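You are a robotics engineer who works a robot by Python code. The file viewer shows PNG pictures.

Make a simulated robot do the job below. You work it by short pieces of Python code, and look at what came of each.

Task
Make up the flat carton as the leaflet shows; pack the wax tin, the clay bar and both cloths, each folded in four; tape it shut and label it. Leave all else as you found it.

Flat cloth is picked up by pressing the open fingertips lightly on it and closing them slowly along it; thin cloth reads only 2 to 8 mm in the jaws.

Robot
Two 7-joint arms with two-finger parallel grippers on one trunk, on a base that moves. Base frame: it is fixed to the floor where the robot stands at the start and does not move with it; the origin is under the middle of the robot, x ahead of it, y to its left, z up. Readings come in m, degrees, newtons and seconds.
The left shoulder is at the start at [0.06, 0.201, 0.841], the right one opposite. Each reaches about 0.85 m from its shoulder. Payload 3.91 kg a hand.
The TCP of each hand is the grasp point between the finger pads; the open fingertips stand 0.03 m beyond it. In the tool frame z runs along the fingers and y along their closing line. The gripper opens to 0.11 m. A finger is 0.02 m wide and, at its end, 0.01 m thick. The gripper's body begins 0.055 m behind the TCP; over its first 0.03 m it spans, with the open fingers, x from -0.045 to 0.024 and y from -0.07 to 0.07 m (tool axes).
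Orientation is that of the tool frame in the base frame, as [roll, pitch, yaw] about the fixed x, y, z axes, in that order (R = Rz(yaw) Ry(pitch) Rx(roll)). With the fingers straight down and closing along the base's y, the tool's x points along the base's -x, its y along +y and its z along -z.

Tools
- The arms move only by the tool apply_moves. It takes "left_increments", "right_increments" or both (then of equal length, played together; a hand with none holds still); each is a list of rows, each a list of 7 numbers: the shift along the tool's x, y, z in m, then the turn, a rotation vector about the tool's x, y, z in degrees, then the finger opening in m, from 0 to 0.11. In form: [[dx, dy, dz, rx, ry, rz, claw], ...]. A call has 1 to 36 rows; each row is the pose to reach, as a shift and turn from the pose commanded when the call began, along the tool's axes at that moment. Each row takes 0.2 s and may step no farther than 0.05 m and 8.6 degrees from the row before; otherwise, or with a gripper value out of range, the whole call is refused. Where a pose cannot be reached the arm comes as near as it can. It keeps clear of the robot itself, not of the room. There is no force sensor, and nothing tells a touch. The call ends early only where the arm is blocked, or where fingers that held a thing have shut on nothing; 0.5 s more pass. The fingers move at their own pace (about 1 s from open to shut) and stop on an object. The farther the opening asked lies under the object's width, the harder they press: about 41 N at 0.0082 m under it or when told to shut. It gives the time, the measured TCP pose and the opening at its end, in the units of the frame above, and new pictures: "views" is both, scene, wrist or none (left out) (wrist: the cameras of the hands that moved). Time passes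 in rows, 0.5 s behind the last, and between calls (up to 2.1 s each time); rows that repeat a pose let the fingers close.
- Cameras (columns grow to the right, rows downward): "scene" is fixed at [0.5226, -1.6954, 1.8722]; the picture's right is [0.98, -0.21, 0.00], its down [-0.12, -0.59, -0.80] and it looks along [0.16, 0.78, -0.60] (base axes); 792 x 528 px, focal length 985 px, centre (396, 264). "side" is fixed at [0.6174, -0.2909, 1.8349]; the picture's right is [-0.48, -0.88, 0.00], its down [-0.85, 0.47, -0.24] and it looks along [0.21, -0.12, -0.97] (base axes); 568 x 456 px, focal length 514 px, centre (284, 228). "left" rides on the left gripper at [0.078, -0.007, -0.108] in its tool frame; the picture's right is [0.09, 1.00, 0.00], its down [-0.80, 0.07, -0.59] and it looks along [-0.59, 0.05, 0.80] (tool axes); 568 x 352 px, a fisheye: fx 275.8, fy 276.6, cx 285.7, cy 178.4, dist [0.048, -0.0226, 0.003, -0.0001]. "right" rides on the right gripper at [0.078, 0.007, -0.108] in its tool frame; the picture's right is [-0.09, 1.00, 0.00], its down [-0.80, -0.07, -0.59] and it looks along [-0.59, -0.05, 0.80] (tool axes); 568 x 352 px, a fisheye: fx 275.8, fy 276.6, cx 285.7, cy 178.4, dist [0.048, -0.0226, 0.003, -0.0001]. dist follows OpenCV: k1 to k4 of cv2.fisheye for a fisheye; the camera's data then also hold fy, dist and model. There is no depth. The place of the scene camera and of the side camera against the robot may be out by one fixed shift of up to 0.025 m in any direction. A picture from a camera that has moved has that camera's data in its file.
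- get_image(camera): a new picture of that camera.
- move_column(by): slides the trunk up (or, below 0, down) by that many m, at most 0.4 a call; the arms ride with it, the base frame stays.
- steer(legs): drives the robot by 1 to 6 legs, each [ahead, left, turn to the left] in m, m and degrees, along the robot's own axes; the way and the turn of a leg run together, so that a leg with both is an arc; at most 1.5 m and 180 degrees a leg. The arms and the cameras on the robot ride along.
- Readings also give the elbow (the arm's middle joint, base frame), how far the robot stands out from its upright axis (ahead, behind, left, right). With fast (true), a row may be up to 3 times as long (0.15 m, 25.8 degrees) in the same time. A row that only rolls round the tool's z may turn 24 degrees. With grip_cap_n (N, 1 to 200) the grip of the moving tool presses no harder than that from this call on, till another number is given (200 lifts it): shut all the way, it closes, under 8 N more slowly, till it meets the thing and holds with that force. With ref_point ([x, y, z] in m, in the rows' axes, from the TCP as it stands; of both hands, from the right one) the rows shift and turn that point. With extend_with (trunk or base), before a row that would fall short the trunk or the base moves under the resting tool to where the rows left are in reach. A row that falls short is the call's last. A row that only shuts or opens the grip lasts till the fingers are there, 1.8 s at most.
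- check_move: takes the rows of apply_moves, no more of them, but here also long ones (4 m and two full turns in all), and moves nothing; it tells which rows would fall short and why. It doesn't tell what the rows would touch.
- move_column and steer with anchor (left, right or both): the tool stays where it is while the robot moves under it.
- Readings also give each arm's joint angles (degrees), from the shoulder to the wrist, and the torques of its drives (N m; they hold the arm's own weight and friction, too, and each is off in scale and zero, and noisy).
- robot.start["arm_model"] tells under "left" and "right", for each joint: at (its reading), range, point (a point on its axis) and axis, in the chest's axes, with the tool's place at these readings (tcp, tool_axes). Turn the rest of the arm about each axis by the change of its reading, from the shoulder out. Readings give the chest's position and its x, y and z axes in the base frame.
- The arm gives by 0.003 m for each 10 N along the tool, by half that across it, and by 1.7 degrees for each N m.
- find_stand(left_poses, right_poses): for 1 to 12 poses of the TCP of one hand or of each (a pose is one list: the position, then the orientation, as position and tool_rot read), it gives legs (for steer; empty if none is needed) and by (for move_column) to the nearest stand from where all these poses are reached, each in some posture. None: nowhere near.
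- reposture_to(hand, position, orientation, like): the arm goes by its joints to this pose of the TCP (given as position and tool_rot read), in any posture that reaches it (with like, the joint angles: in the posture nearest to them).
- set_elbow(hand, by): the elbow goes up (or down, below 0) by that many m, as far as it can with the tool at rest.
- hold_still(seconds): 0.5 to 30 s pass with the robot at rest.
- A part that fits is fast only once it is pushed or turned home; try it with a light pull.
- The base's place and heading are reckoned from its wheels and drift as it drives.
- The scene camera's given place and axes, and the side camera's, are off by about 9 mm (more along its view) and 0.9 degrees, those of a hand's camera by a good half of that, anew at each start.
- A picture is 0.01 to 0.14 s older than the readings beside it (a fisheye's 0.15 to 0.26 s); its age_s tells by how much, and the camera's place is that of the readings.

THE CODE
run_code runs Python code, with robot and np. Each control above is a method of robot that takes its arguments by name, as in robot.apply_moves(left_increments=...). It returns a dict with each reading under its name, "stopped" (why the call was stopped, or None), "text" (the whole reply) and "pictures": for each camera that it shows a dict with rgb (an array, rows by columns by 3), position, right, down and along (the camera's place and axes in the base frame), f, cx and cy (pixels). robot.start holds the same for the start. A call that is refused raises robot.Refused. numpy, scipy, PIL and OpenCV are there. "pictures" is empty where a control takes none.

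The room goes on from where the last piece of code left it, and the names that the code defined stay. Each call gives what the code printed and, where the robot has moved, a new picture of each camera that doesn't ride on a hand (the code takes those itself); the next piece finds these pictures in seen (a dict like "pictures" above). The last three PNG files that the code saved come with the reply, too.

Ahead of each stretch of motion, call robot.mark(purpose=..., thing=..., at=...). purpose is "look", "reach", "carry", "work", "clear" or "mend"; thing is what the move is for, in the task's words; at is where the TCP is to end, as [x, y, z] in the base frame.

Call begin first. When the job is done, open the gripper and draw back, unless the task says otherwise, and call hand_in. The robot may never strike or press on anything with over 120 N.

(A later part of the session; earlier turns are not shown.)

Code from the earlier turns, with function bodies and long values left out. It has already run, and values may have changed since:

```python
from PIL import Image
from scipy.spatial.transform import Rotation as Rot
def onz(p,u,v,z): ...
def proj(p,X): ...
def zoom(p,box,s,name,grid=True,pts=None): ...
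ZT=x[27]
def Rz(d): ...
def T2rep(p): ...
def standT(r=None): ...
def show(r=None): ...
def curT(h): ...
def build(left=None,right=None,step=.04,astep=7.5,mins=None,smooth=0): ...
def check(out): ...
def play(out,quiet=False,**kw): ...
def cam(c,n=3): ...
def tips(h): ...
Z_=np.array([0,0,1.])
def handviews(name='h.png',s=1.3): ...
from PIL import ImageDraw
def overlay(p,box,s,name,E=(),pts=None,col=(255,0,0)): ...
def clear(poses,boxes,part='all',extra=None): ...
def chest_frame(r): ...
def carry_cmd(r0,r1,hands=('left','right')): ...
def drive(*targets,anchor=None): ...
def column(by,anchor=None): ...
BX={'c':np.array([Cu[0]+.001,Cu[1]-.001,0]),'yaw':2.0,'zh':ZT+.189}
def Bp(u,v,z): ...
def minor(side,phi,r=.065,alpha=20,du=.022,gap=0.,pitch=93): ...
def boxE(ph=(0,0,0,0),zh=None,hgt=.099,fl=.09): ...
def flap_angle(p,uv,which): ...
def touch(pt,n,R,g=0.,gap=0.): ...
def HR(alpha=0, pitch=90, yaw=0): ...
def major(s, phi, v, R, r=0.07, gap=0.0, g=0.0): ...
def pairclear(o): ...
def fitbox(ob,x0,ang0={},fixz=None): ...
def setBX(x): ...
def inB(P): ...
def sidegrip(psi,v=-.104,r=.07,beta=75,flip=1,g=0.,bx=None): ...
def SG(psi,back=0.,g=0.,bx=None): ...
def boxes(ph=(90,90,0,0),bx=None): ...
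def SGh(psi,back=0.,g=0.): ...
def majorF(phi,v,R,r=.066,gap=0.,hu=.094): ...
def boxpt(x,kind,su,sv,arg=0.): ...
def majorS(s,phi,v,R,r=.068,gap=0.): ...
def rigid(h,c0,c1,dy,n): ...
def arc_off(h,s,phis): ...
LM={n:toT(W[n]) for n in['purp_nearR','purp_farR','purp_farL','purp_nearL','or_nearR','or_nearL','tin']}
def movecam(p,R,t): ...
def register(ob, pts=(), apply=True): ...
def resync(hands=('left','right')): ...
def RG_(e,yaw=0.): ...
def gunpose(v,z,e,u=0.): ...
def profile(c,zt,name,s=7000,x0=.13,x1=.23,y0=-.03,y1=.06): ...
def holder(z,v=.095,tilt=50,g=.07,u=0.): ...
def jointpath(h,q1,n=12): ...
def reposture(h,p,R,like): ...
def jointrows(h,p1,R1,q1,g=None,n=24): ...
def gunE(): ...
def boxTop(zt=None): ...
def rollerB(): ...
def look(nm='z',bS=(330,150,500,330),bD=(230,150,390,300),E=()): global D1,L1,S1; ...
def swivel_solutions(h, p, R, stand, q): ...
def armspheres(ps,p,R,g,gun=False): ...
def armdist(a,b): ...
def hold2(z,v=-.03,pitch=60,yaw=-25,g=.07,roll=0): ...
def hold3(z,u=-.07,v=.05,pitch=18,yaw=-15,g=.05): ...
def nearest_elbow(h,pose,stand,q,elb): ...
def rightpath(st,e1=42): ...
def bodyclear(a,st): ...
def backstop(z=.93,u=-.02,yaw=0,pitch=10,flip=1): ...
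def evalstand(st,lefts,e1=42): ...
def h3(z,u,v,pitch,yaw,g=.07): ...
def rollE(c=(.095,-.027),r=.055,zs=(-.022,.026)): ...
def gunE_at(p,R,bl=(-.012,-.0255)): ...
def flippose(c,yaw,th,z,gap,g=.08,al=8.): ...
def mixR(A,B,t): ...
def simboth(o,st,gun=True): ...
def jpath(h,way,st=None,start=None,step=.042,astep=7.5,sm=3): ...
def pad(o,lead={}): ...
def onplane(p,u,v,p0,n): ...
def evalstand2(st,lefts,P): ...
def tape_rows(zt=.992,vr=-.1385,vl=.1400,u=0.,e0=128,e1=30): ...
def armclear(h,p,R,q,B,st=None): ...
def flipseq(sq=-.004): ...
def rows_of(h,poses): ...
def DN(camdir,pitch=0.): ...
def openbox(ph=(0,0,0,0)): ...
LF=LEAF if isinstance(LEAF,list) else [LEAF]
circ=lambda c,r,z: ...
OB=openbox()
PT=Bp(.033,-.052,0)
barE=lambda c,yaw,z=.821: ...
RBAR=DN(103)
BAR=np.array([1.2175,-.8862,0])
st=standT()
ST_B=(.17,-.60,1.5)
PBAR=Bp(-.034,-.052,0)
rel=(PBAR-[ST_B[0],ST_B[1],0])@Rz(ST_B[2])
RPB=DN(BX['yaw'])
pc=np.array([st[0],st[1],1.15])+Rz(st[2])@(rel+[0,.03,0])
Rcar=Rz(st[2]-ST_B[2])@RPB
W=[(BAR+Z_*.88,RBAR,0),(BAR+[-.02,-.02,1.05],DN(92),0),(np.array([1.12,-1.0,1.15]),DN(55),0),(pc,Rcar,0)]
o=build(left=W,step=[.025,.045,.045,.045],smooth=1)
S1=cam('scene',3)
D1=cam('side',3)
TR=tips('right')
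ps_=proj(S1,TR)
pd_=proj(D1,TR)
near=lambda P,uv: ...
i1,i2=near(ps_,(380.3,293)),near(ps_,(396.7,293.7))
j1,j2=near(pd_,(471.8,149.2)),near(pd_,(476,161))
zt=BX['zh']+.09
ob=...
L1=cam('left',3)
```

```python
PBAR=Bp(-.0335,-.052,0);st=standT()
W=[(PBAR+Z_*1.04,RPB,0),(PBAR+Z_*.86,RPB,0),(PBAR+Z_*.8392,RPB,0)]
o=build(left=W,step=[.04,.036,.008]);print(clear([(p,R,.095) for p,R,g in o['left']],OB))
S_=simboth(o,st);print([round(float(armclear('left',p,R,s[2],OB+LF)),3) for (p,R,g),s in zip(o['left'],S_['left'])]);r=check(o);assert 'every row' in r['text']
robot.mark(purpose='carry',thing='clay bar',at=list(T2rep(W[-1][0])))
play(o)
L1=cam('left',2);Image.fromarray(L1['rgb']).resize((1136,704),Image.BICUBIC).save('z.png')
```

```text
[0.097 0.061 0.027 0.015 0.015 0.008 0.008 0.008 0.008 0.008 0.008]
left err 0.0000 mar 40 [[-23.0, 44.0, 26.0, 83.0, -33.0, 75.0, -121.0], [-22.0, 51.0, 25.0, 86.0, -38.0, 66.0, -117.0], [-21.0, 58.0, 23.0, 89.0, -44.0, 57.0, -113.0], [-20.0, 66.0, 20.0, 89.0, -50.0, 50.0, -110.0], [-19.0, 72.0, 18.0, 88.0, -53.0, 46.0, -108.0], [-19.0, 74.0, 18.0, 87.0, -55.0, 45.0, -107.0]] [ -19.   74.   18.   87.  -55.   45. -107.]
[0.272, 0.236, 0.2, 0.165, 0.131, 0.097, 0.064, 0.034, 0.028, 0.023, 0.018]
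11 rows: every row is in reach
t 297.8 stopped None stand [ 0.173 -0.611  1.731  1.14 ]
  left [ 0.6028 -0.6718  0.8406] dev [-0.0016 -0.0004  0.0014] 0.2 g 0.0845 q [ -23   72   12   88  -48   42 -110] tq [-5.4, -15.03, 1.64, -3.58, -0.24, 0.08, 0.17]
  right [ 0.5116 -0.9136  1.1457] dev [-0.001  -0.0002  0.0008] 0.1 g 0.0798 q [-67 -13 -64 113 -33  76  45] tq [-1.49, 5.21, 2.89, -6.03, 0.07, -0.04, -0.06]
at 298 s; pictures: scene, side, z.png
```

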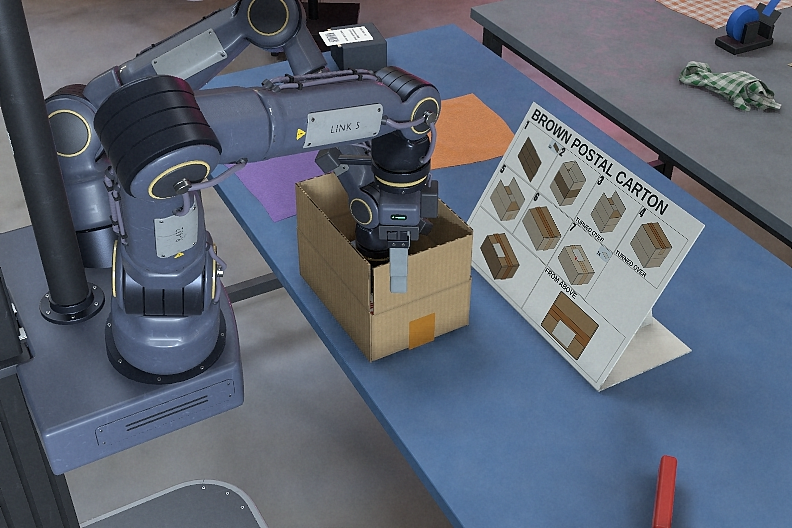

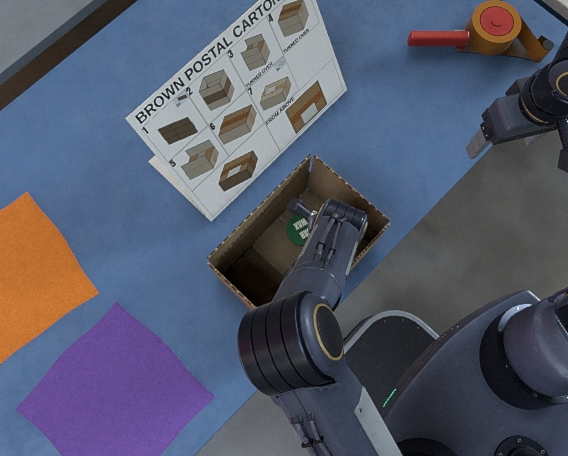

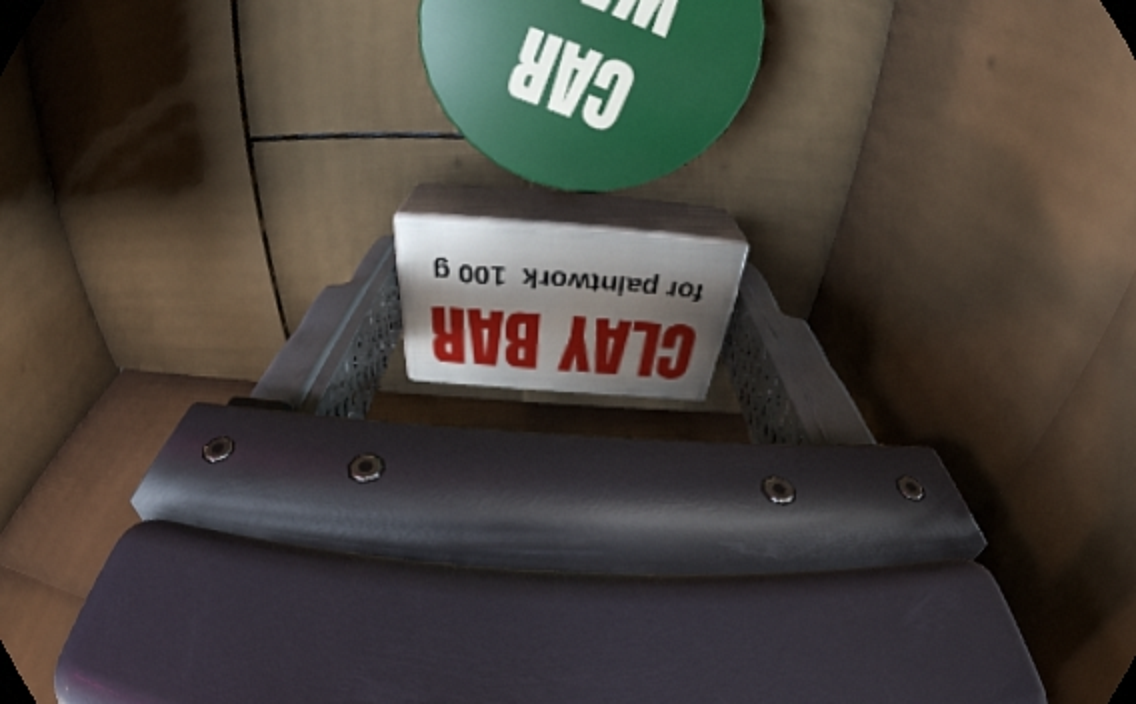

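```python
robot.mark(purpose='clear',thing='clay bar',at=list(T2rep(PBAR+Z_*1.04)))
play(build(left=[(None,None,.096)]),quiet=True)
st=standT();ST_P=(.17,-.25,1.7)
CP=np.mean([LM[k] for k in('purp_nearR','purp_farR','purp_farL','purp_nearL')],0);CP[2]=0;YP=3.3
sh=np.array([ST_P[0]-st[0],ST_P[1]-st[1],0])
RP=DN(90+YP);pl=CP+Rz(YP)@[0,.1,0];pr=CP+Rz(YP)@[0,-.1,0]
WL=[(PBAR+Z_*.87,RPB,.096),(PBAR+Z_*1.035,RPB,.096),(pl-sh+Z_*1.07,RP,.05)]
WR=[None,None,(pr-sh+Z_*1.07,RP,.05)]
o=build(left=WL,right=WR,step=[.02,.04,.04]);print(clear(o['left'],OB),clear(o['right'],OB),pairclear(o));r=check(o);assert 'every row' in r['text']
play(o)
robot.mark(purpose='reach',thing='purple cloth',at=list(T2rep(pl+Z_*.83)))
drive(ST_P);resync()
S1=cam('scene',3);D1=cam('side',3);L1=cam('left',3);R1=cam('right',3)
overlay(L1,(0,0,568,260),2.2,'z.png',boxE(),pts=[LM[k] for k in LM]);overlay(R1,(0,0,568,260),2.2,'z2.png',boxE(),pts=[LM[k] for k in LM])
overlay(S1,(240,0,440,200),4.5,'z3.png',[],pts=np.vstack([tips('left'),tips('right')]))
```

```text
[0.008 0.008 0.008 0.008 0.014 0.014 0.023 0.042 0.05  0.052 0.056 0.053 0.043 0.036 0.034 0.036 0.039 0.042 0.047 0.06 ] [0.167 0.167 0.167 0.167 0.167 0.167 0.167 0.149 0.133 0.119 0.106 0.095 0.087 0.082 0.076 0.07  0.07  0.062 0.053 0.047] [0.167 0.164 0.155 0.147 0.139 0.131 0.126 0.117 0.11  0.105 0.102 0.1   0.101 0.094 0.082 0.072 0.064 0.059 0.058 0.056]
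20 rows: every row is in reach
t 303.2 stopped None stand [ 0.173 -0.611  1.731  1.14 ]
  left [ 0.685  -0.4344  1.0706] dev [-0.0012  0.0018  0.0006] 0.4 g 0.052 q [-10  35   2  86 -23  65 -66] tq [-4.76, -12.73, 1.95, -5.49, 0.01, -0.2, 0.08]
  right [ 0.6966 -0.6344  1.0712] dev [-0.0011  0.0015  0.0012] 0.4 g 0.0499 q [-53  57 -56  78  26  69  90] tq [-4.08, -14.49, -2.36, -5.93, 0.05, -0.07, -0.05]
t 305.9 stopped None stand [ 0.168 -0.254  1.831  1.14 ]
  left [ 0.6815 -0.0805  1.0705] dev [-0.0006 -0.0005  0.0005] 0.4 g 0.0497 q [ -9  35   2  86 -23  65 -67] tq [-5.28, -11.77, 1.82, -6.1, -0.07, -0.07, 0.11]
  right [ 0.692  -0.28    1.0712] dev [-0.0014 -0.0003  0.0012] 0.4 g 0.0499 q [-53  57 -56  78  26  69  90] tq [-4.08, -13.92, -2.67, -6.5, -0.01, 0.1, 0.02]
at 306 s; pictures: scene, side, z.png, z2.png, z3.png
```

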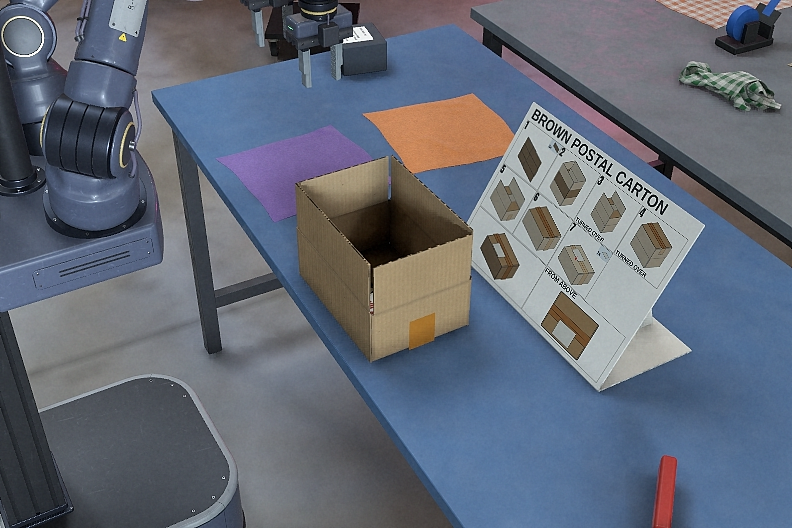

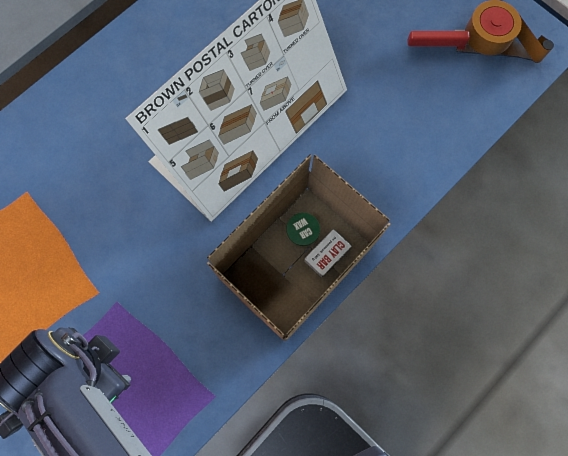

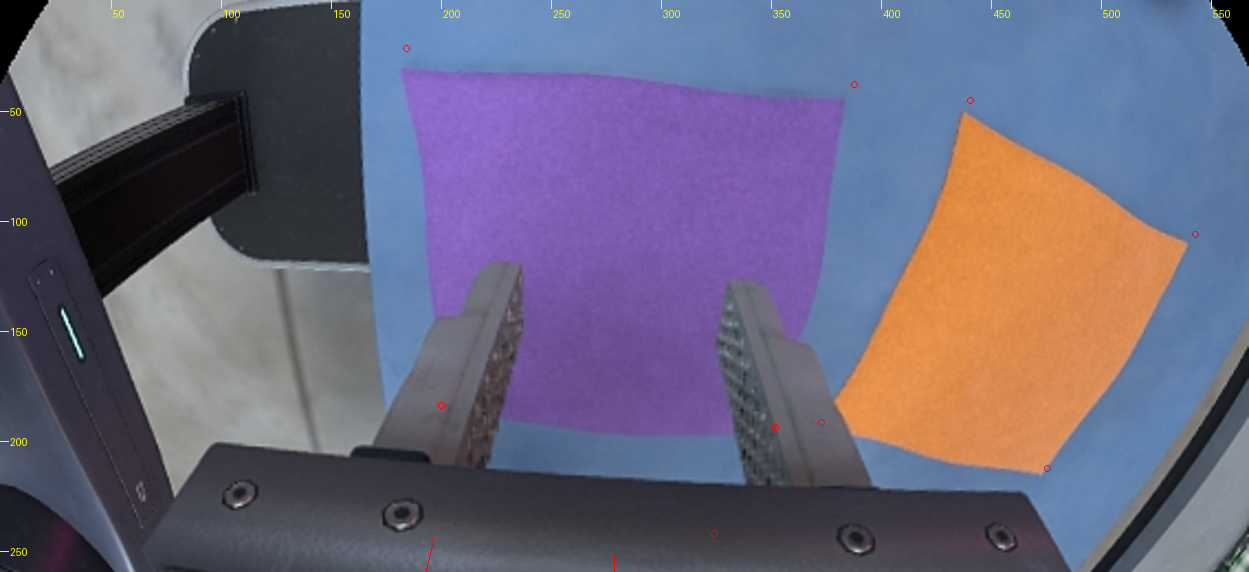

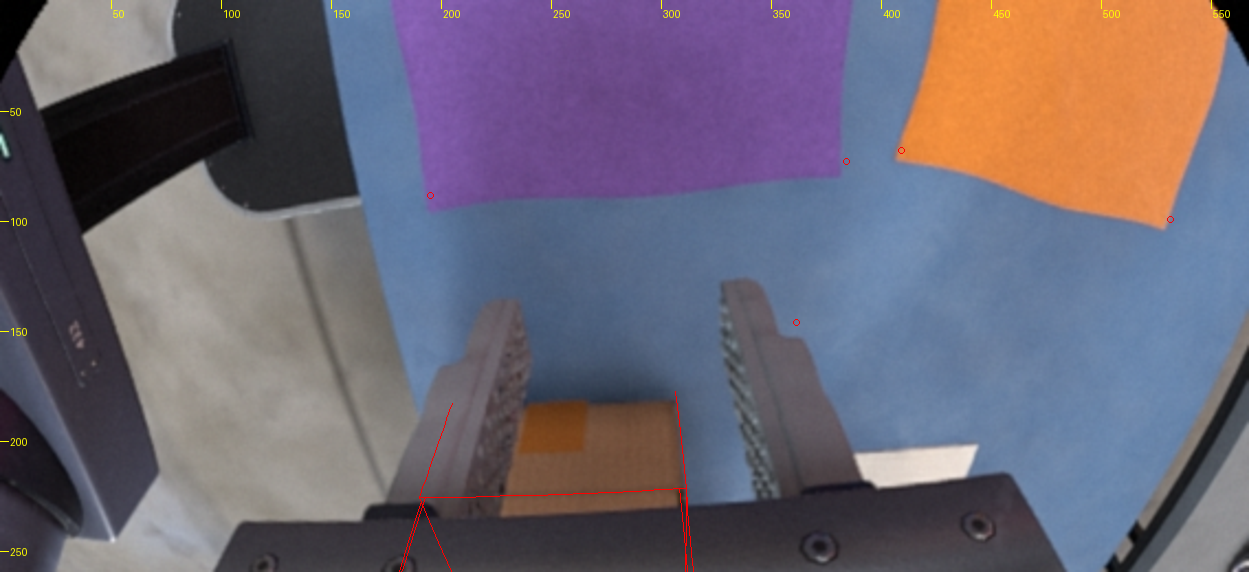

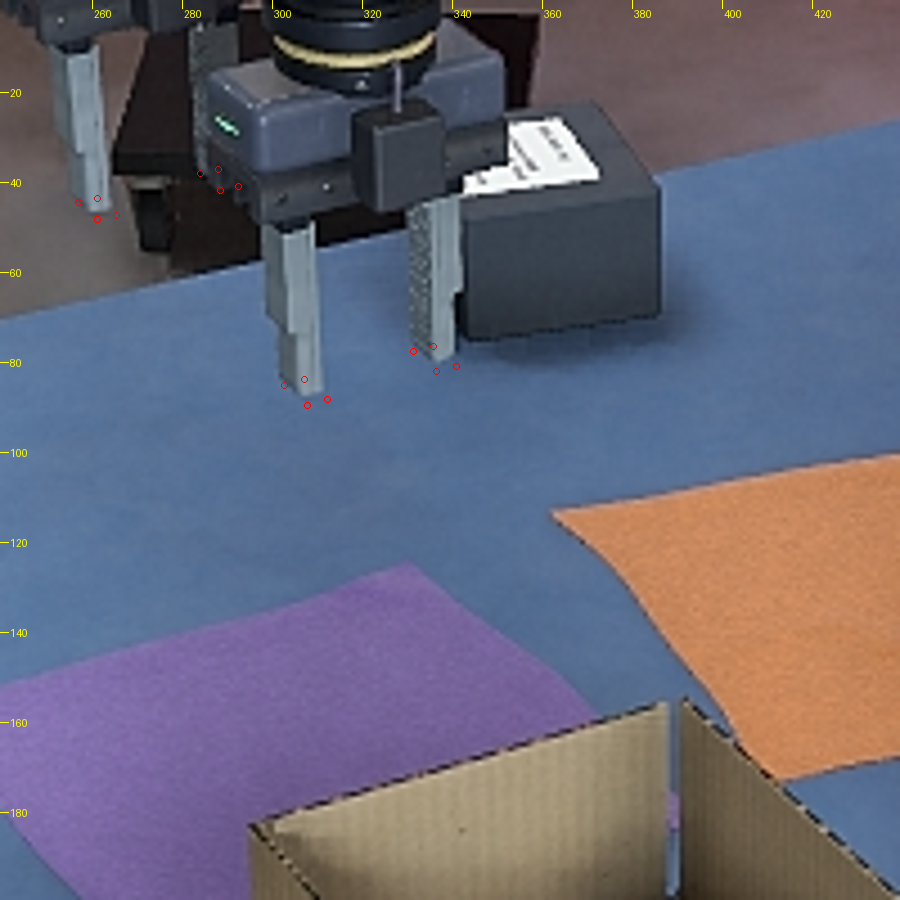

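```python
import cv2
def topT(p,u0,u1,v0,v1,z=.801,res=.0005,pts=(),grid=.05):
    us=np.arange(u1,u0,-res);vs=np.arange(v1,v0,-res);U,V=np.meshgrid(us,vs,indexing='ij')
    uv=proj(p,np.c_[U.ravel(),V.ravel(),np.full(U.size,z)]).astype(np.float32).reshape(*U.shape,2)
    im=Image.fromarray(cv2.remap(p['rgb'],uv[...,0],uv[...,1],cv2.INTER_CUBIC));d=ImageDraw.Draw(im)
    for u in np.arange(np.ceil(u0/grid)*grid,u1,grid):
        y=(u1-u)/res;d.line([(0,y),(10,y)],fill=(255,255,0));d.text((12,y-5),'%.2f'%u,fill=(255,255,0))
        for v in np.arange(np.ceil(v0/grid)*grid,v1,grid): x=(v1-v)/res;d.line([(x-2,y),(x+2,y)],fill=(255,255,255));d.line([(x,y-2),(x,y+2)],fill=(255,255,255))
    for v in np.arange(np.ceil(v0/grid)*grid,v1,grid):
        x=(v1-v)/res;d.line([(x,0),(x,10)],fill=(255,255,0));d.text((x+2,10),'%.2f'%v,fill=(255,255,0))
    for P in pts:
        x=(v1-P[1])/res;y=(u1-P[0])/res;d.ellipse([x-4,y-4,x+4,y+4],outline=(255,0,0))
    return im
def hcat(*ims):
    w=sum(i.width for i in ims);h=max(i.height for i in ims);o=Image.new('RGB',(w,h));x=0
    for i in ims: o.paste(i,(x,0));x+=i.width
    return o
register([(L1,LM['or_nearL'],(437.5,50.5)),(L1,LM['or_farL'],(539.3,110)),(L1,LM['or_farR'],(473.3,215.5)),(R1,LM['or_nearR'],(407,72.3)),(R1,LM['or_farR'],(529.2,103.7)),(R1,LM['purp_nearR'],(194.2,95.5)),(L1,LM['purp_nearL'],(182.4,31.4))])
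resync();L1=cam('left',3);R1=cam('right',3)
PC={'nearL':onz(L1,182.4,31.4,.801),'farL':onz(L1,383.3,45,.801),'nearR':onz(R1,194.2,95.5,.801),'farR':onz(R1,381,80,.801)};print(PC)
hcat(topT(L1,.5,.88,-.37,.01,pts=PC.values()),topT(R1,.5,.88,-.37,.01,pts=PC.values())).save('z.png');show()
```

```text
drift [0.0026 0.0109] -0.2695899694657788 [-0.8  0.4  0.8 -0.2 -0.2 -0.4 -0.1  2.   0.4 -0.5  0.9  0.1 -0.6 -1.7 -0.2]
{'nearL': array([ 0.5459, -0.0497,  0.801 ]), 'farL': array([ 0.8154, -0.0346,  0.801 ]), 'nearR': array([ 0.5615, -0.3155,  0.801 ]), 'farR': array([ 0.8317, -0.3031,  0.801 ])}
t 305.9 stopped None stand [ 0.171 -0.241  1.561  1.14 ]
  left [ 0.6849 -0.0697  1.0705] dev [-0.0008  0.0003  0.0008] 0.0 g 0.0497 q [ -9  35   2  86 -23  65 -67] tq [-5.28, -11.77, 1.82, -6.1, -0.07, -0.07, 0.11]
  right [ 0.6945 -0.2692  1.0712] dev [-0.0008  0.0003  0.0008] 0.0 g 0.0499 q [-53  57 -56  78  26  69  90] tq [-4.08, -13.92, -2.67, -6.5, -0.01, 0.1, 0.02]
at 306 s; pictures: z.png
```

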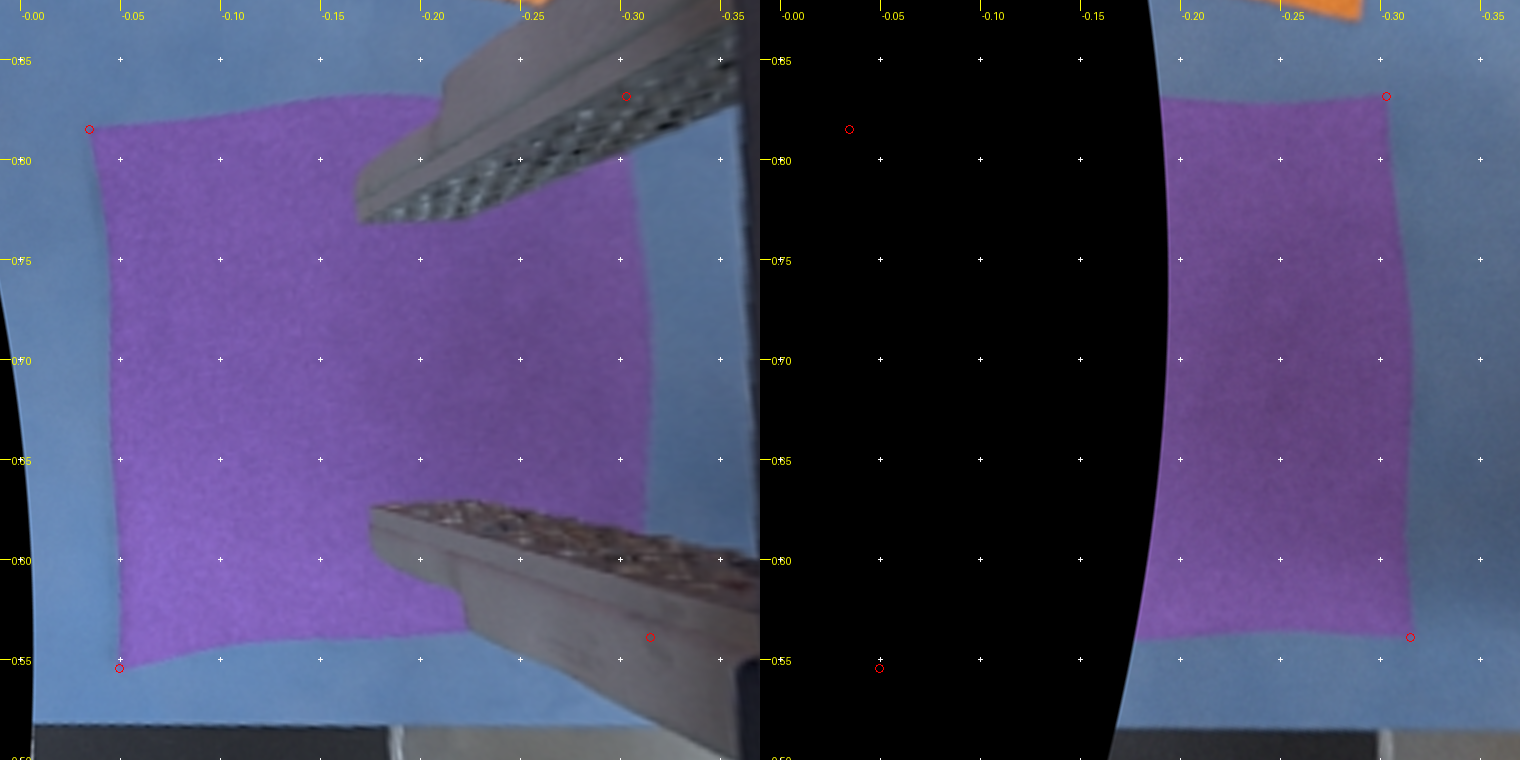

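```python
pl=np.array([.6885,-.080,0]);pr=np.array([.6965,-.281,0]);YP=2.4;RP=DN(90+YP)
robot.mark(purpose='reach',thing='purple cloth',at=list(T2rep(pl+Z_*.828)))
W=lambda p:[(p+Z_*.86,RP,.05),(p+Z_*.836,RP,.05),(p+Z_*.8275,RP,.05)]
o=build(left=W(pl),right=W(pr),step=[.043,.014,.005]);r=check(o);assert 'every row' in r['text']
S_=simboth(o,standT(),False);print([round(float(armclear('right',p,R,s[2],OB+LF)),3) for (p,R,g),s in zip(o['right'],S_['right'])])
play(o);handviews('h.png',1.4)
```

```text
9 rows: every row is in reach
left err 0.0000 mar 54 [[-8.0, 40.0, 1.0, 87.0, -24.0, 59.0, -66.0], [-7.0, 49.0, -1.0, 89.0, -27.0, 48.0, -64.0], [-5.0, 60.0, -3.0, 87.0, -29.0, 39.0, -62.0], [-4.0, 63.0, -3.0, 86.0, -30.0, 36.0, -61.0], [-4.0, 64.0, -3.0, 85.0, -31.0, 36.0, -61.0]] [ -4.  64.  -3.  85. -31.  36. -61.]
right err 0.0000 mar 40 [[-50.0, 60.0, -53.0, 80.0, 28.0, 63.0, 89.0], [-45.0, 67.0, -47.0, 82.0, 31.0, 52.0, 87.0], [-39.0, 75.0, -42.0, 81.0, 33.0, 43.0, 85.0], [-37.0, 78.0, -40.0, 80.0, 33.0, 41.0, 85.0], [-36.0, 78.0, -39.0, 80.0, 33.0, 40.0, 85.0]] [-36.  78. -39.  80.  33.  40.  85.]
arms [0.047, 0.047, 0.047, 0.047, 0.047, 0.047, 0.047, 0.047, 0.047]
[0.262, 0.231, 0.202, 0.177, 0.157, 0.153, 0.15, 0.149, 0.149]
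t 308.0 stopped None stand [ 0.171 -0.241  1.561  1.141]
  left [ 0.6882 -0.0806  0.8311] dev [-0.0003 -0.0006  0.0036] 0.3 g 0.0497 q [ -4  63  -4  87 -30  35 -61] tq [-5.42, -12.21, 0.74, -2.8, -0.02, -0.08, 0.09]
  right [ 0.6958 -0.2813  0.8312] dev [-0.0007 -0.0003  0.0037] 0.3 g 0.0499 q [-39  79 -42  81  37  41  82] tq [-4.37, -14.03, -1.74, -3.39, 0.03, -0.04, 0.05]
at 308 s; pictures: scene, side, h.png
```

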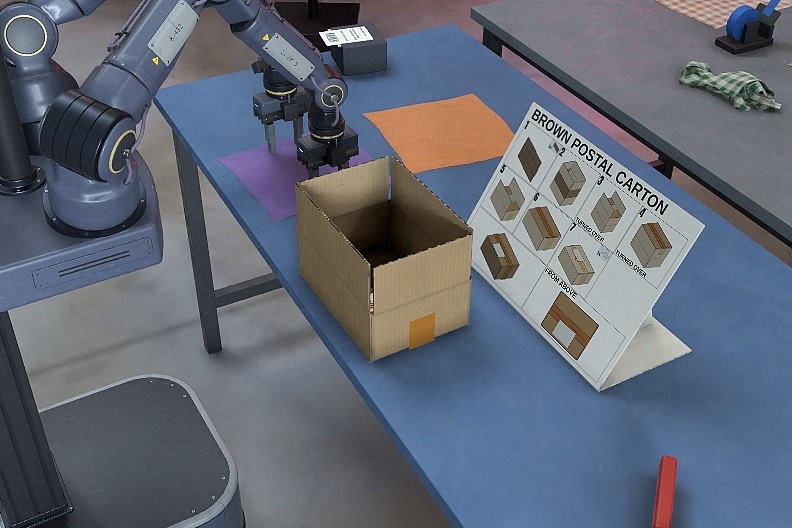

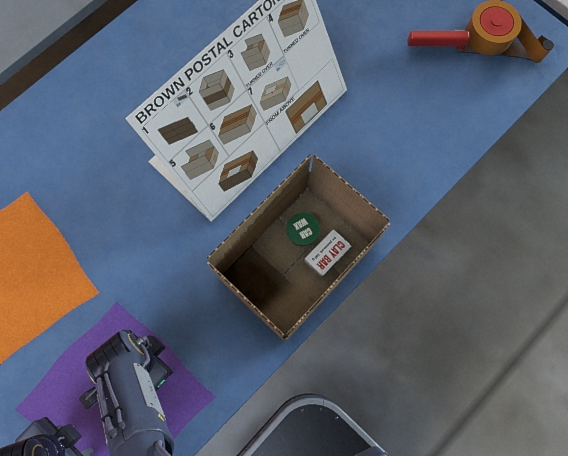

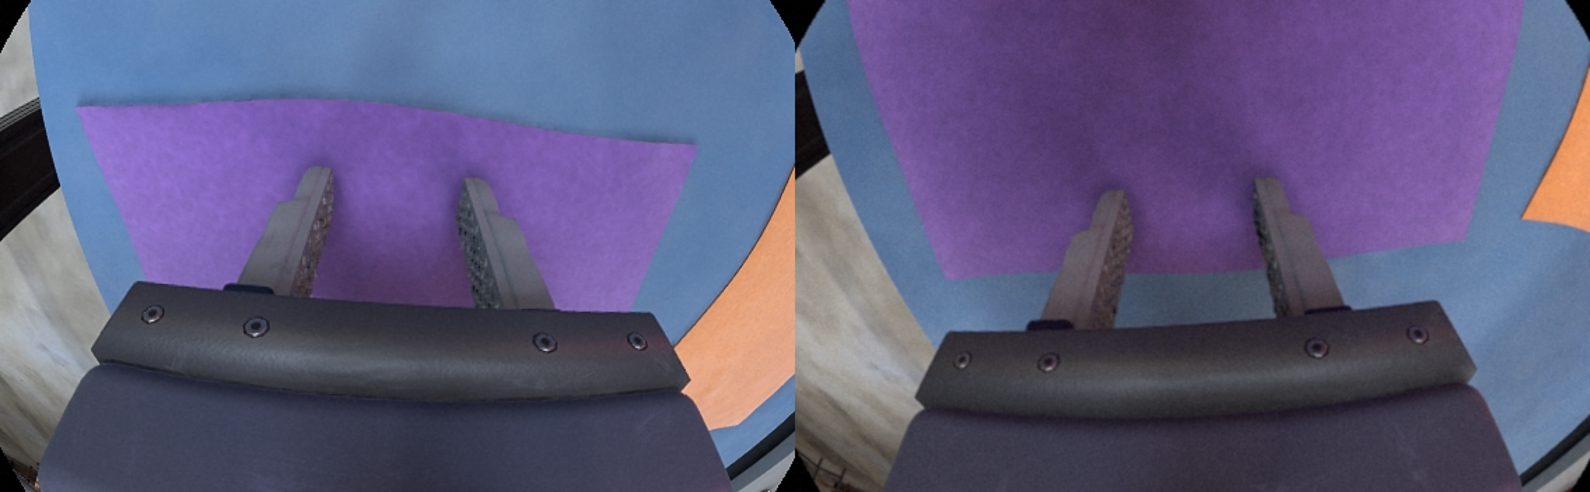

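```python
def pinch(hands,gs,cap=20):
    o={h:[(curT(h)[0],curT(h)[1],g) for g in gs] for h in hands};return play(o,grip_cap_n=cap)
robot.mark(purpose='work',thing='purple cloth (fold in half)',at=list(T2rep(pl+Z_*.828)))
pinch(('left','right'),[.044,.038,.032,.026,.02,.014,0.]);handviews('h.png',1.4)
```

```text
t 317.2 stopped None stand [ 0.171 -0.241  1.561  1.14 ]
  left [ 0.6883 -0.0808  0.831 ] dev [-0.0002 -0.0008  0.0035] 0.2 g 0.0023 q [ -4  63  -4  87 -30  35 -61] tq [-5.15, -12.28, 0.73, -2.81, -0.11, -0.17, 0.09]
  right [ 0.6961 -0.2808  0.8315] dev [-0.0004  0.0002  0.004 ] 0.3 g 0.0023 q [-39  79 -42  80  37  41  82] tq [-3.71, -13.33, -1.96, -3.66, 0.02, -0.35, 0.04]
at 317 s; pictures: scene, side, h.png
```

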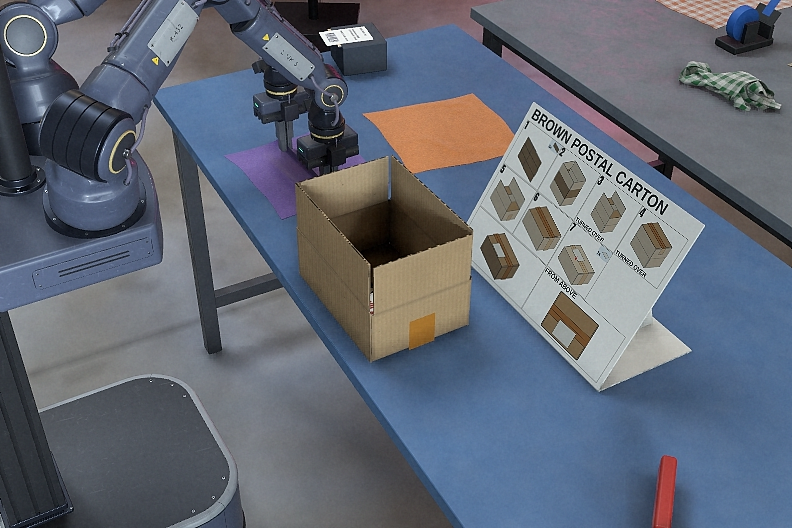

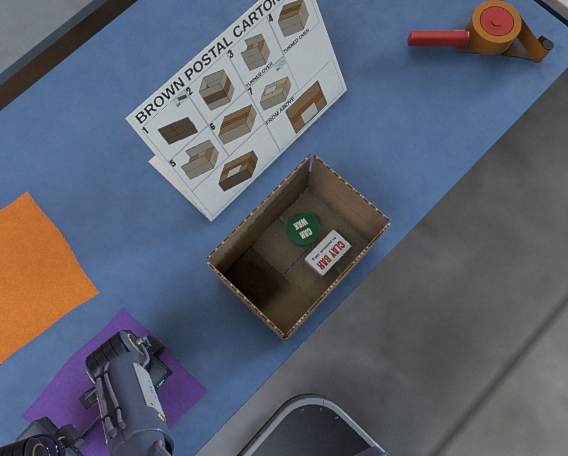

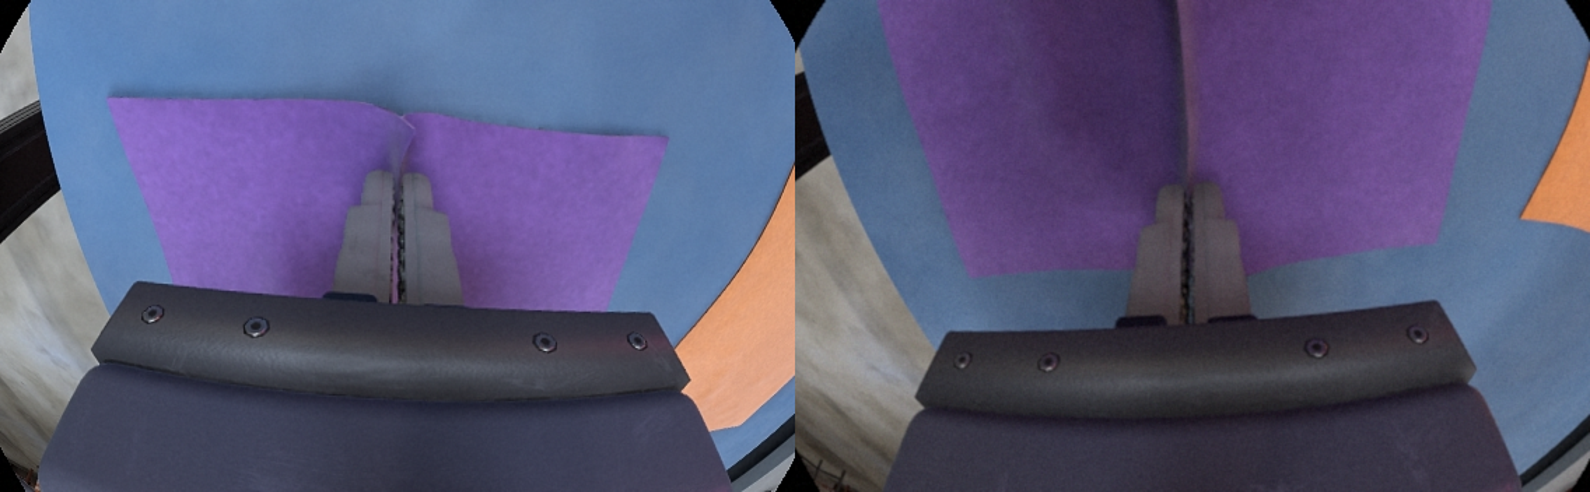

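```python
eu=Rz(YP)@np.array([1.,0,0])
W=lambda p:[(p+Z_*.845,RP,0),(p+Z_*.93+eu*.0,RP,0),(p+Z_*.965+eu*.03,RP,0)]
robot.mark(purpose='work',thing='purple cloth (fold in half)',at=list(T2rep(pl+Z_*.965)))
play(build(left=W(pl),right=W(pr),step=[.01,.022,.02],smooth=1));handviews('h.png',1.4)
S1=cam('scene',3);zoom(S1,(200,20,400,230),5,'z.png')
```

```text
t 320.0 stopped None stand [ 0.171 -0.241  1.561  1.14 ]
  left [ 0.7179 -0.0795  0.9655] dev [-0.0006 -0.0008  0.0005] 0.2 g 0.0021 q [ -7  50   1  82 -26  54 -65] tq [-6.39, -14.4, 1.3, -5.37, -0.17, 0.0, 0.14]
  right [ 0.7256 -0.2799  0.9661] dev [-0.0008 -0.0001  0.0011] 0.3 g 0.0021 q [-44  67 -49  76  30  58  87] tq [-5.11, -16.5, -2.86, -5.22, -0.1, 0.04, 0.01]
at 321 s; pictures: scene, side, h.png, z.png
```

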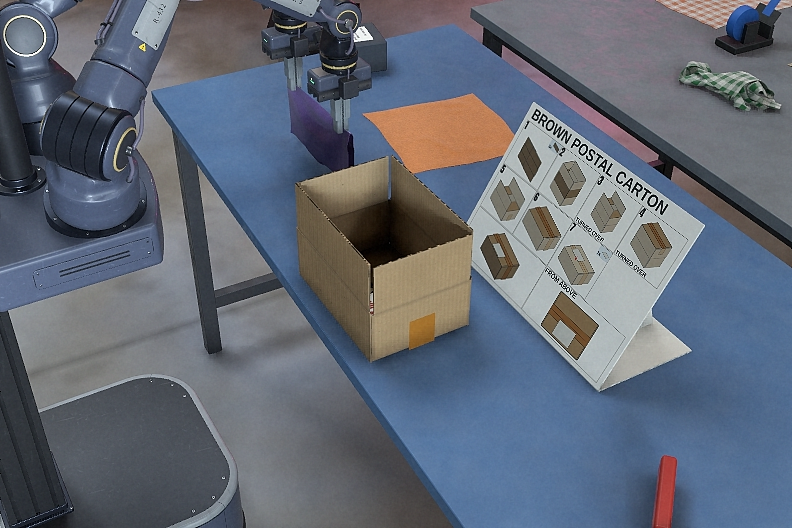

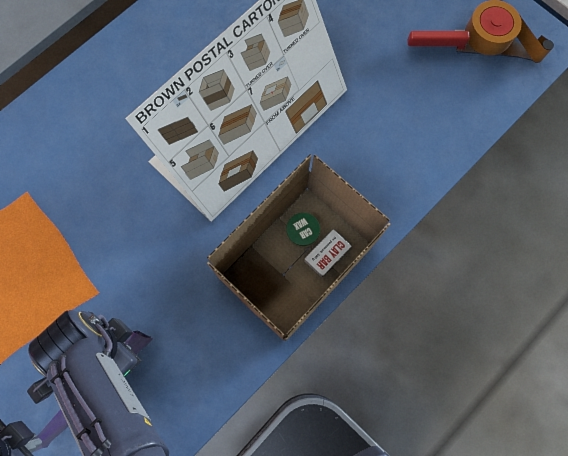

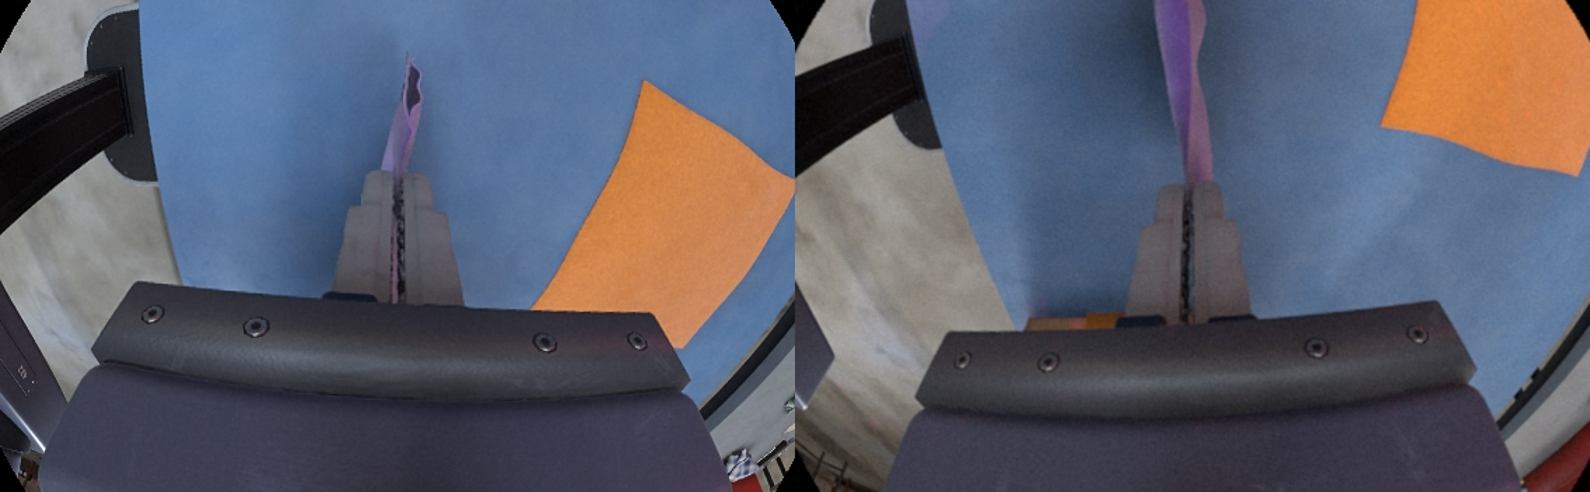

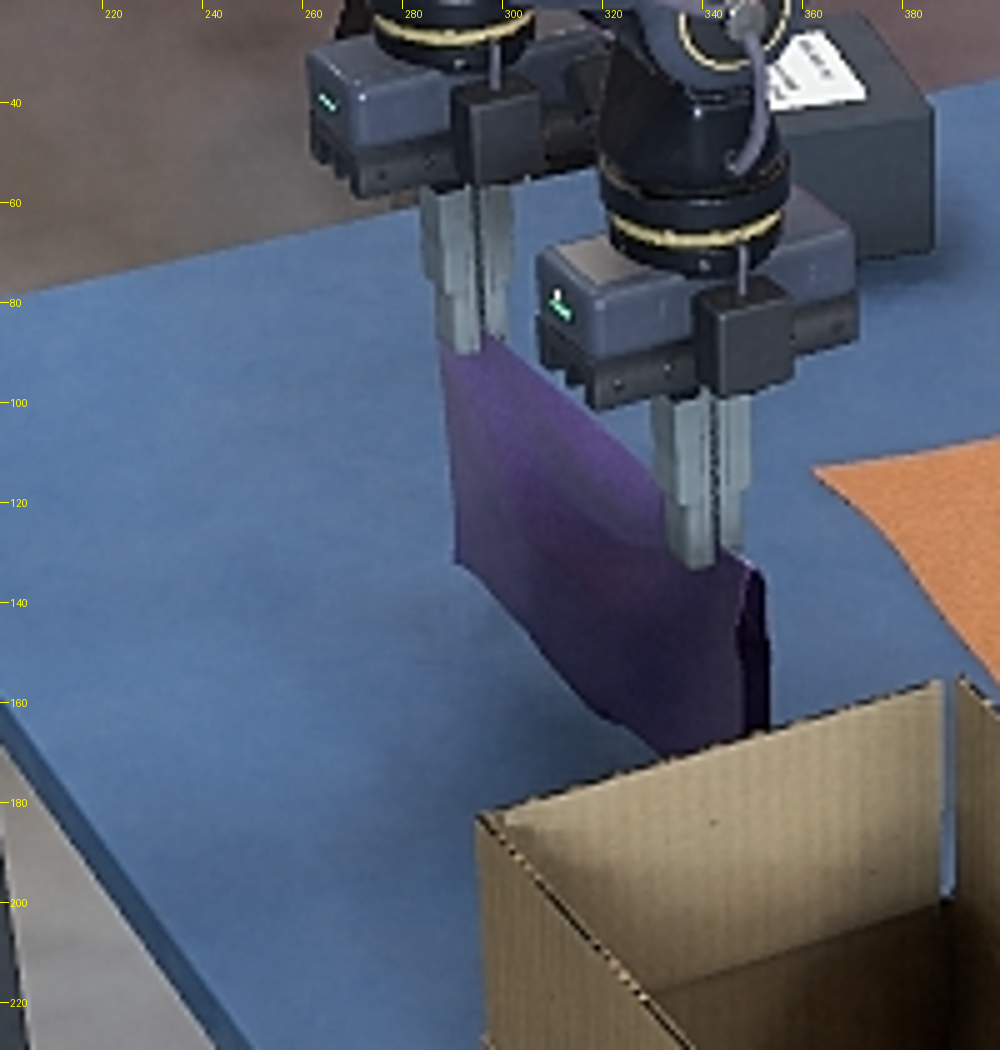

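```python
def laypose(base,dirv,s,z,lean,R0,g=0.):
    "fingertip midpoint at base+s*dirv, height z; wrist leans toward dirv"
    ax=np.cross(Z_,dirv);R=Rot.from_rotvec(ax*np.radians(lean)).as_matrix()@R0
    tip=np.array([base[0],base[1],0])+dirv*s+Z_*z;return (tip-R[:,2]*.03,R,g)
K=[(.006,.926,2),(.022,.912,8),(.06,.884,18),(.10,.848,30),(.127,.824,38),(.136,.816,40)]
bl=pl+eu*.03;br=pr+eu*.03
WL=[laypose(bl,-eu,s,z,a,RP) for s,z,a in K];WR=[laypose(br,-eu,s,z,a,RP) for s,z,a in K]
print(WL[-1][1][:,2].round(2))
o=build(left=WL,right=WR,step=.018,astep=5);r=check(o);assert 'every row' in r['text']
robot.mark(purpose='work',thing='purple cloth (fold in half)',at=list(T2rep(WL[-1][0])))
play(o);handviews('h.png',1.4)
S1=cam('scene',3);zoom(S1,(150,60,380,260),4.5,'z.png')
```

```text
[ 0.64  0.03 -0.77]
14 rows: every row is in reach
t 325.2 stopped None stand [ 0.171 -0.241  1.561  1.14 ]
  left [ 0.5623 -0.0872  0.84  ] dev [-0.001  -0.0019  0.001 ] 0.2 g 0.0021 q [-34  74 -28 134  10 -54 -72] tq [-4.55, -11.66, -1.59, 0.86, 0.1, -0.75, 0.1]
  right [ 0.5711 -0.2873  0.8391] dev [-0.0002 -0.001   0.0001] 0.4 g 0.0021 q [-36  72 -12 128  32 -50  89] tq [-3.3, -13.0, 0.04, -0.37, -0.03, -0.74, 0.05]
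at 325 s; pictures: scene, side, h.png, z.png
```

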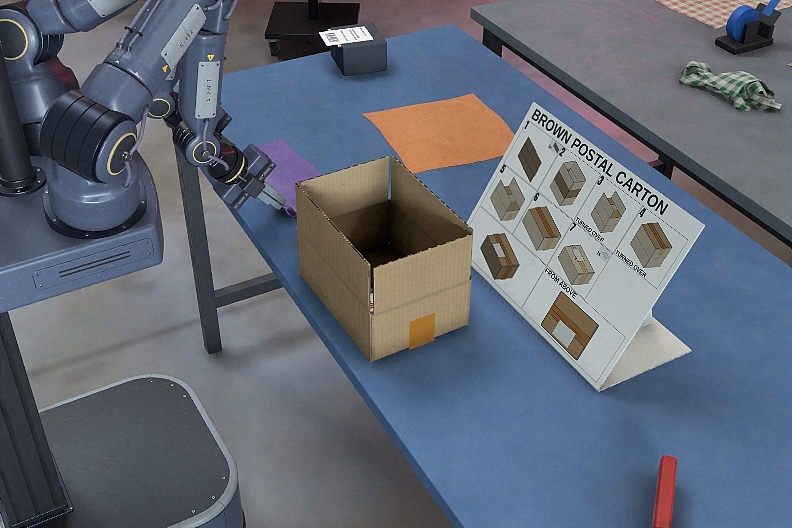

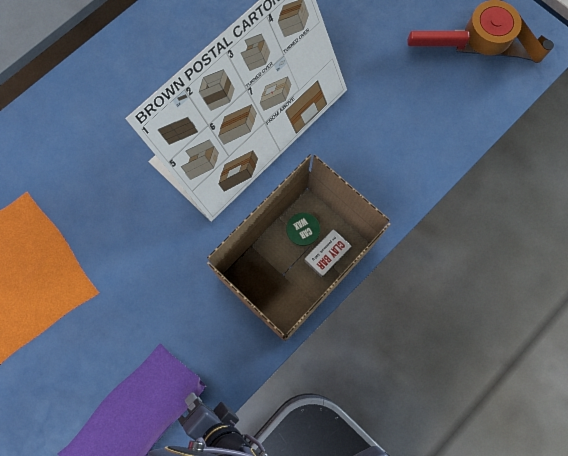

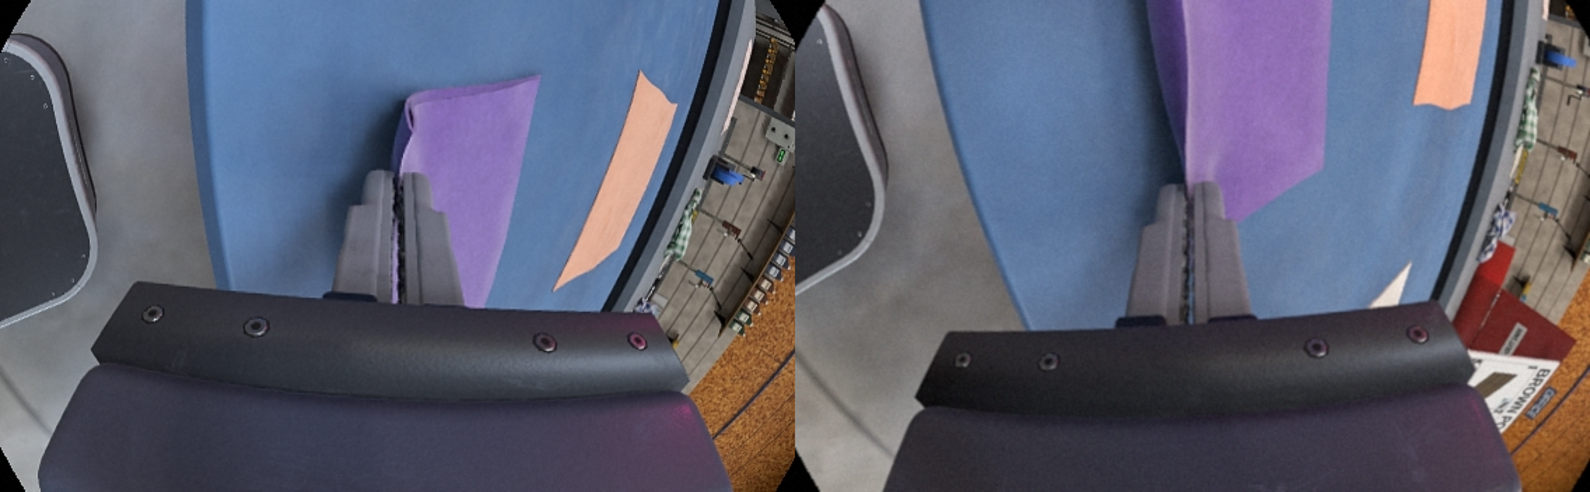

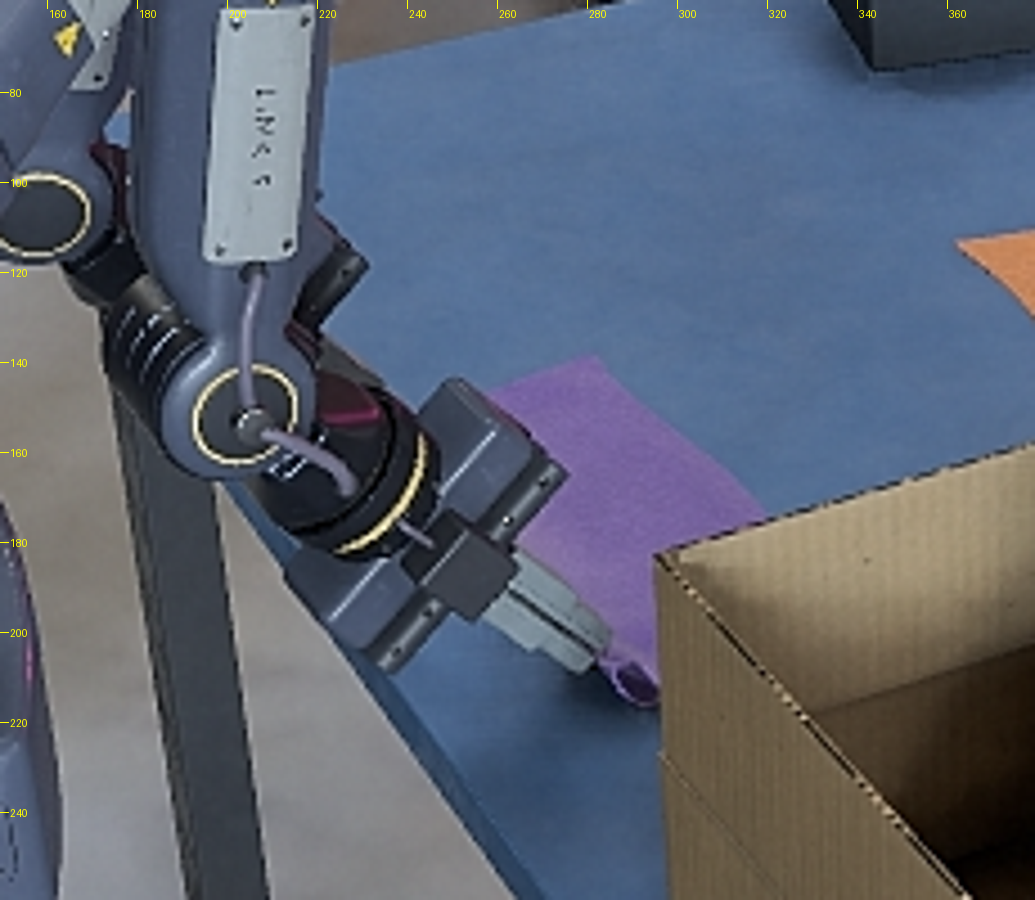

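```python
robot.mark(purpose='clear',thing='purple cloth',at=list(T2rep(curT('left')[0]+[0,.1,.15])))
play({h:[(curT(h)[0],curT(h)[1],.018)] for h in('left','right')},quiet=True)
pL,RL,_=curT('left');pR,RR,_=curT('right');back=-eu*.028+Z_*.014
R2=DN(180+YP)
WL=[(pL+back,RL,.022),(pL+back+[.02,.02,.07],mixR(RL,RP,.4),.04),(np.array([.64,.035,1.0]),RP,.05)]
WR=[(pR+back,RR,.022),(pR+back+[.02,.01,.06],mixR(RR,R2,.3),.04),(np.array([.635,-.185,.93]),R2,.06)]
o=build(left=WL,right=WR,step=[.014,.035,.04]);print(pairclear(o),clear(o['right'],OB));r=check(o);assert 'every row' in r['text']
play(o)
L1=cam('left',3);R1=cam('right',3);D1=cam('side',3)
hcat(topT(R1,.52,.76,-.35,-.01,z=.803),topT(L1,.52,.76,-.35,-.01,z=.803)).save('z.png');handviews('h.png',1.4)
```

```text
[0.057 0.057 0.057 0.062 0.068 0.073 0.08  0.088 0.098 0.109 0.109 0.108 0.107 0.107 0.105 0.104 0.105] [0.153 0.153 0.154 0.155 0.152 0.149 0.146 0.152 0.153 0.155 0.161 0.17  0.18  0.192 0.204 0.217 0.23 ]
17 rows: every row is in reach
t 330.0 stopped None stand [ 0.171 -0.241  1.561  1.14 ]
  left [0.6389 0.0337 1.0009] dev [-0.0011 -0.0013  0.0009] 0.2 g 0.051 q [-19  35 -33 100  -2  46 -96] tq [-5.1, -9.79, -0.46, -4.88, -0.09, -0.21, 0.15]
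  right [ 0.6345 -0.1847  0.9303] dev [-0.0005  0.0003  0.0003] 0.2 g 0.0603 q [-42  61 -19  87  -1  44  31] tq [-4.28, -16.46, -0.27, -4.87, 0.05, -0.04, 0.05]
at 330 s; pictures: scene, side, z.png, h.png
```

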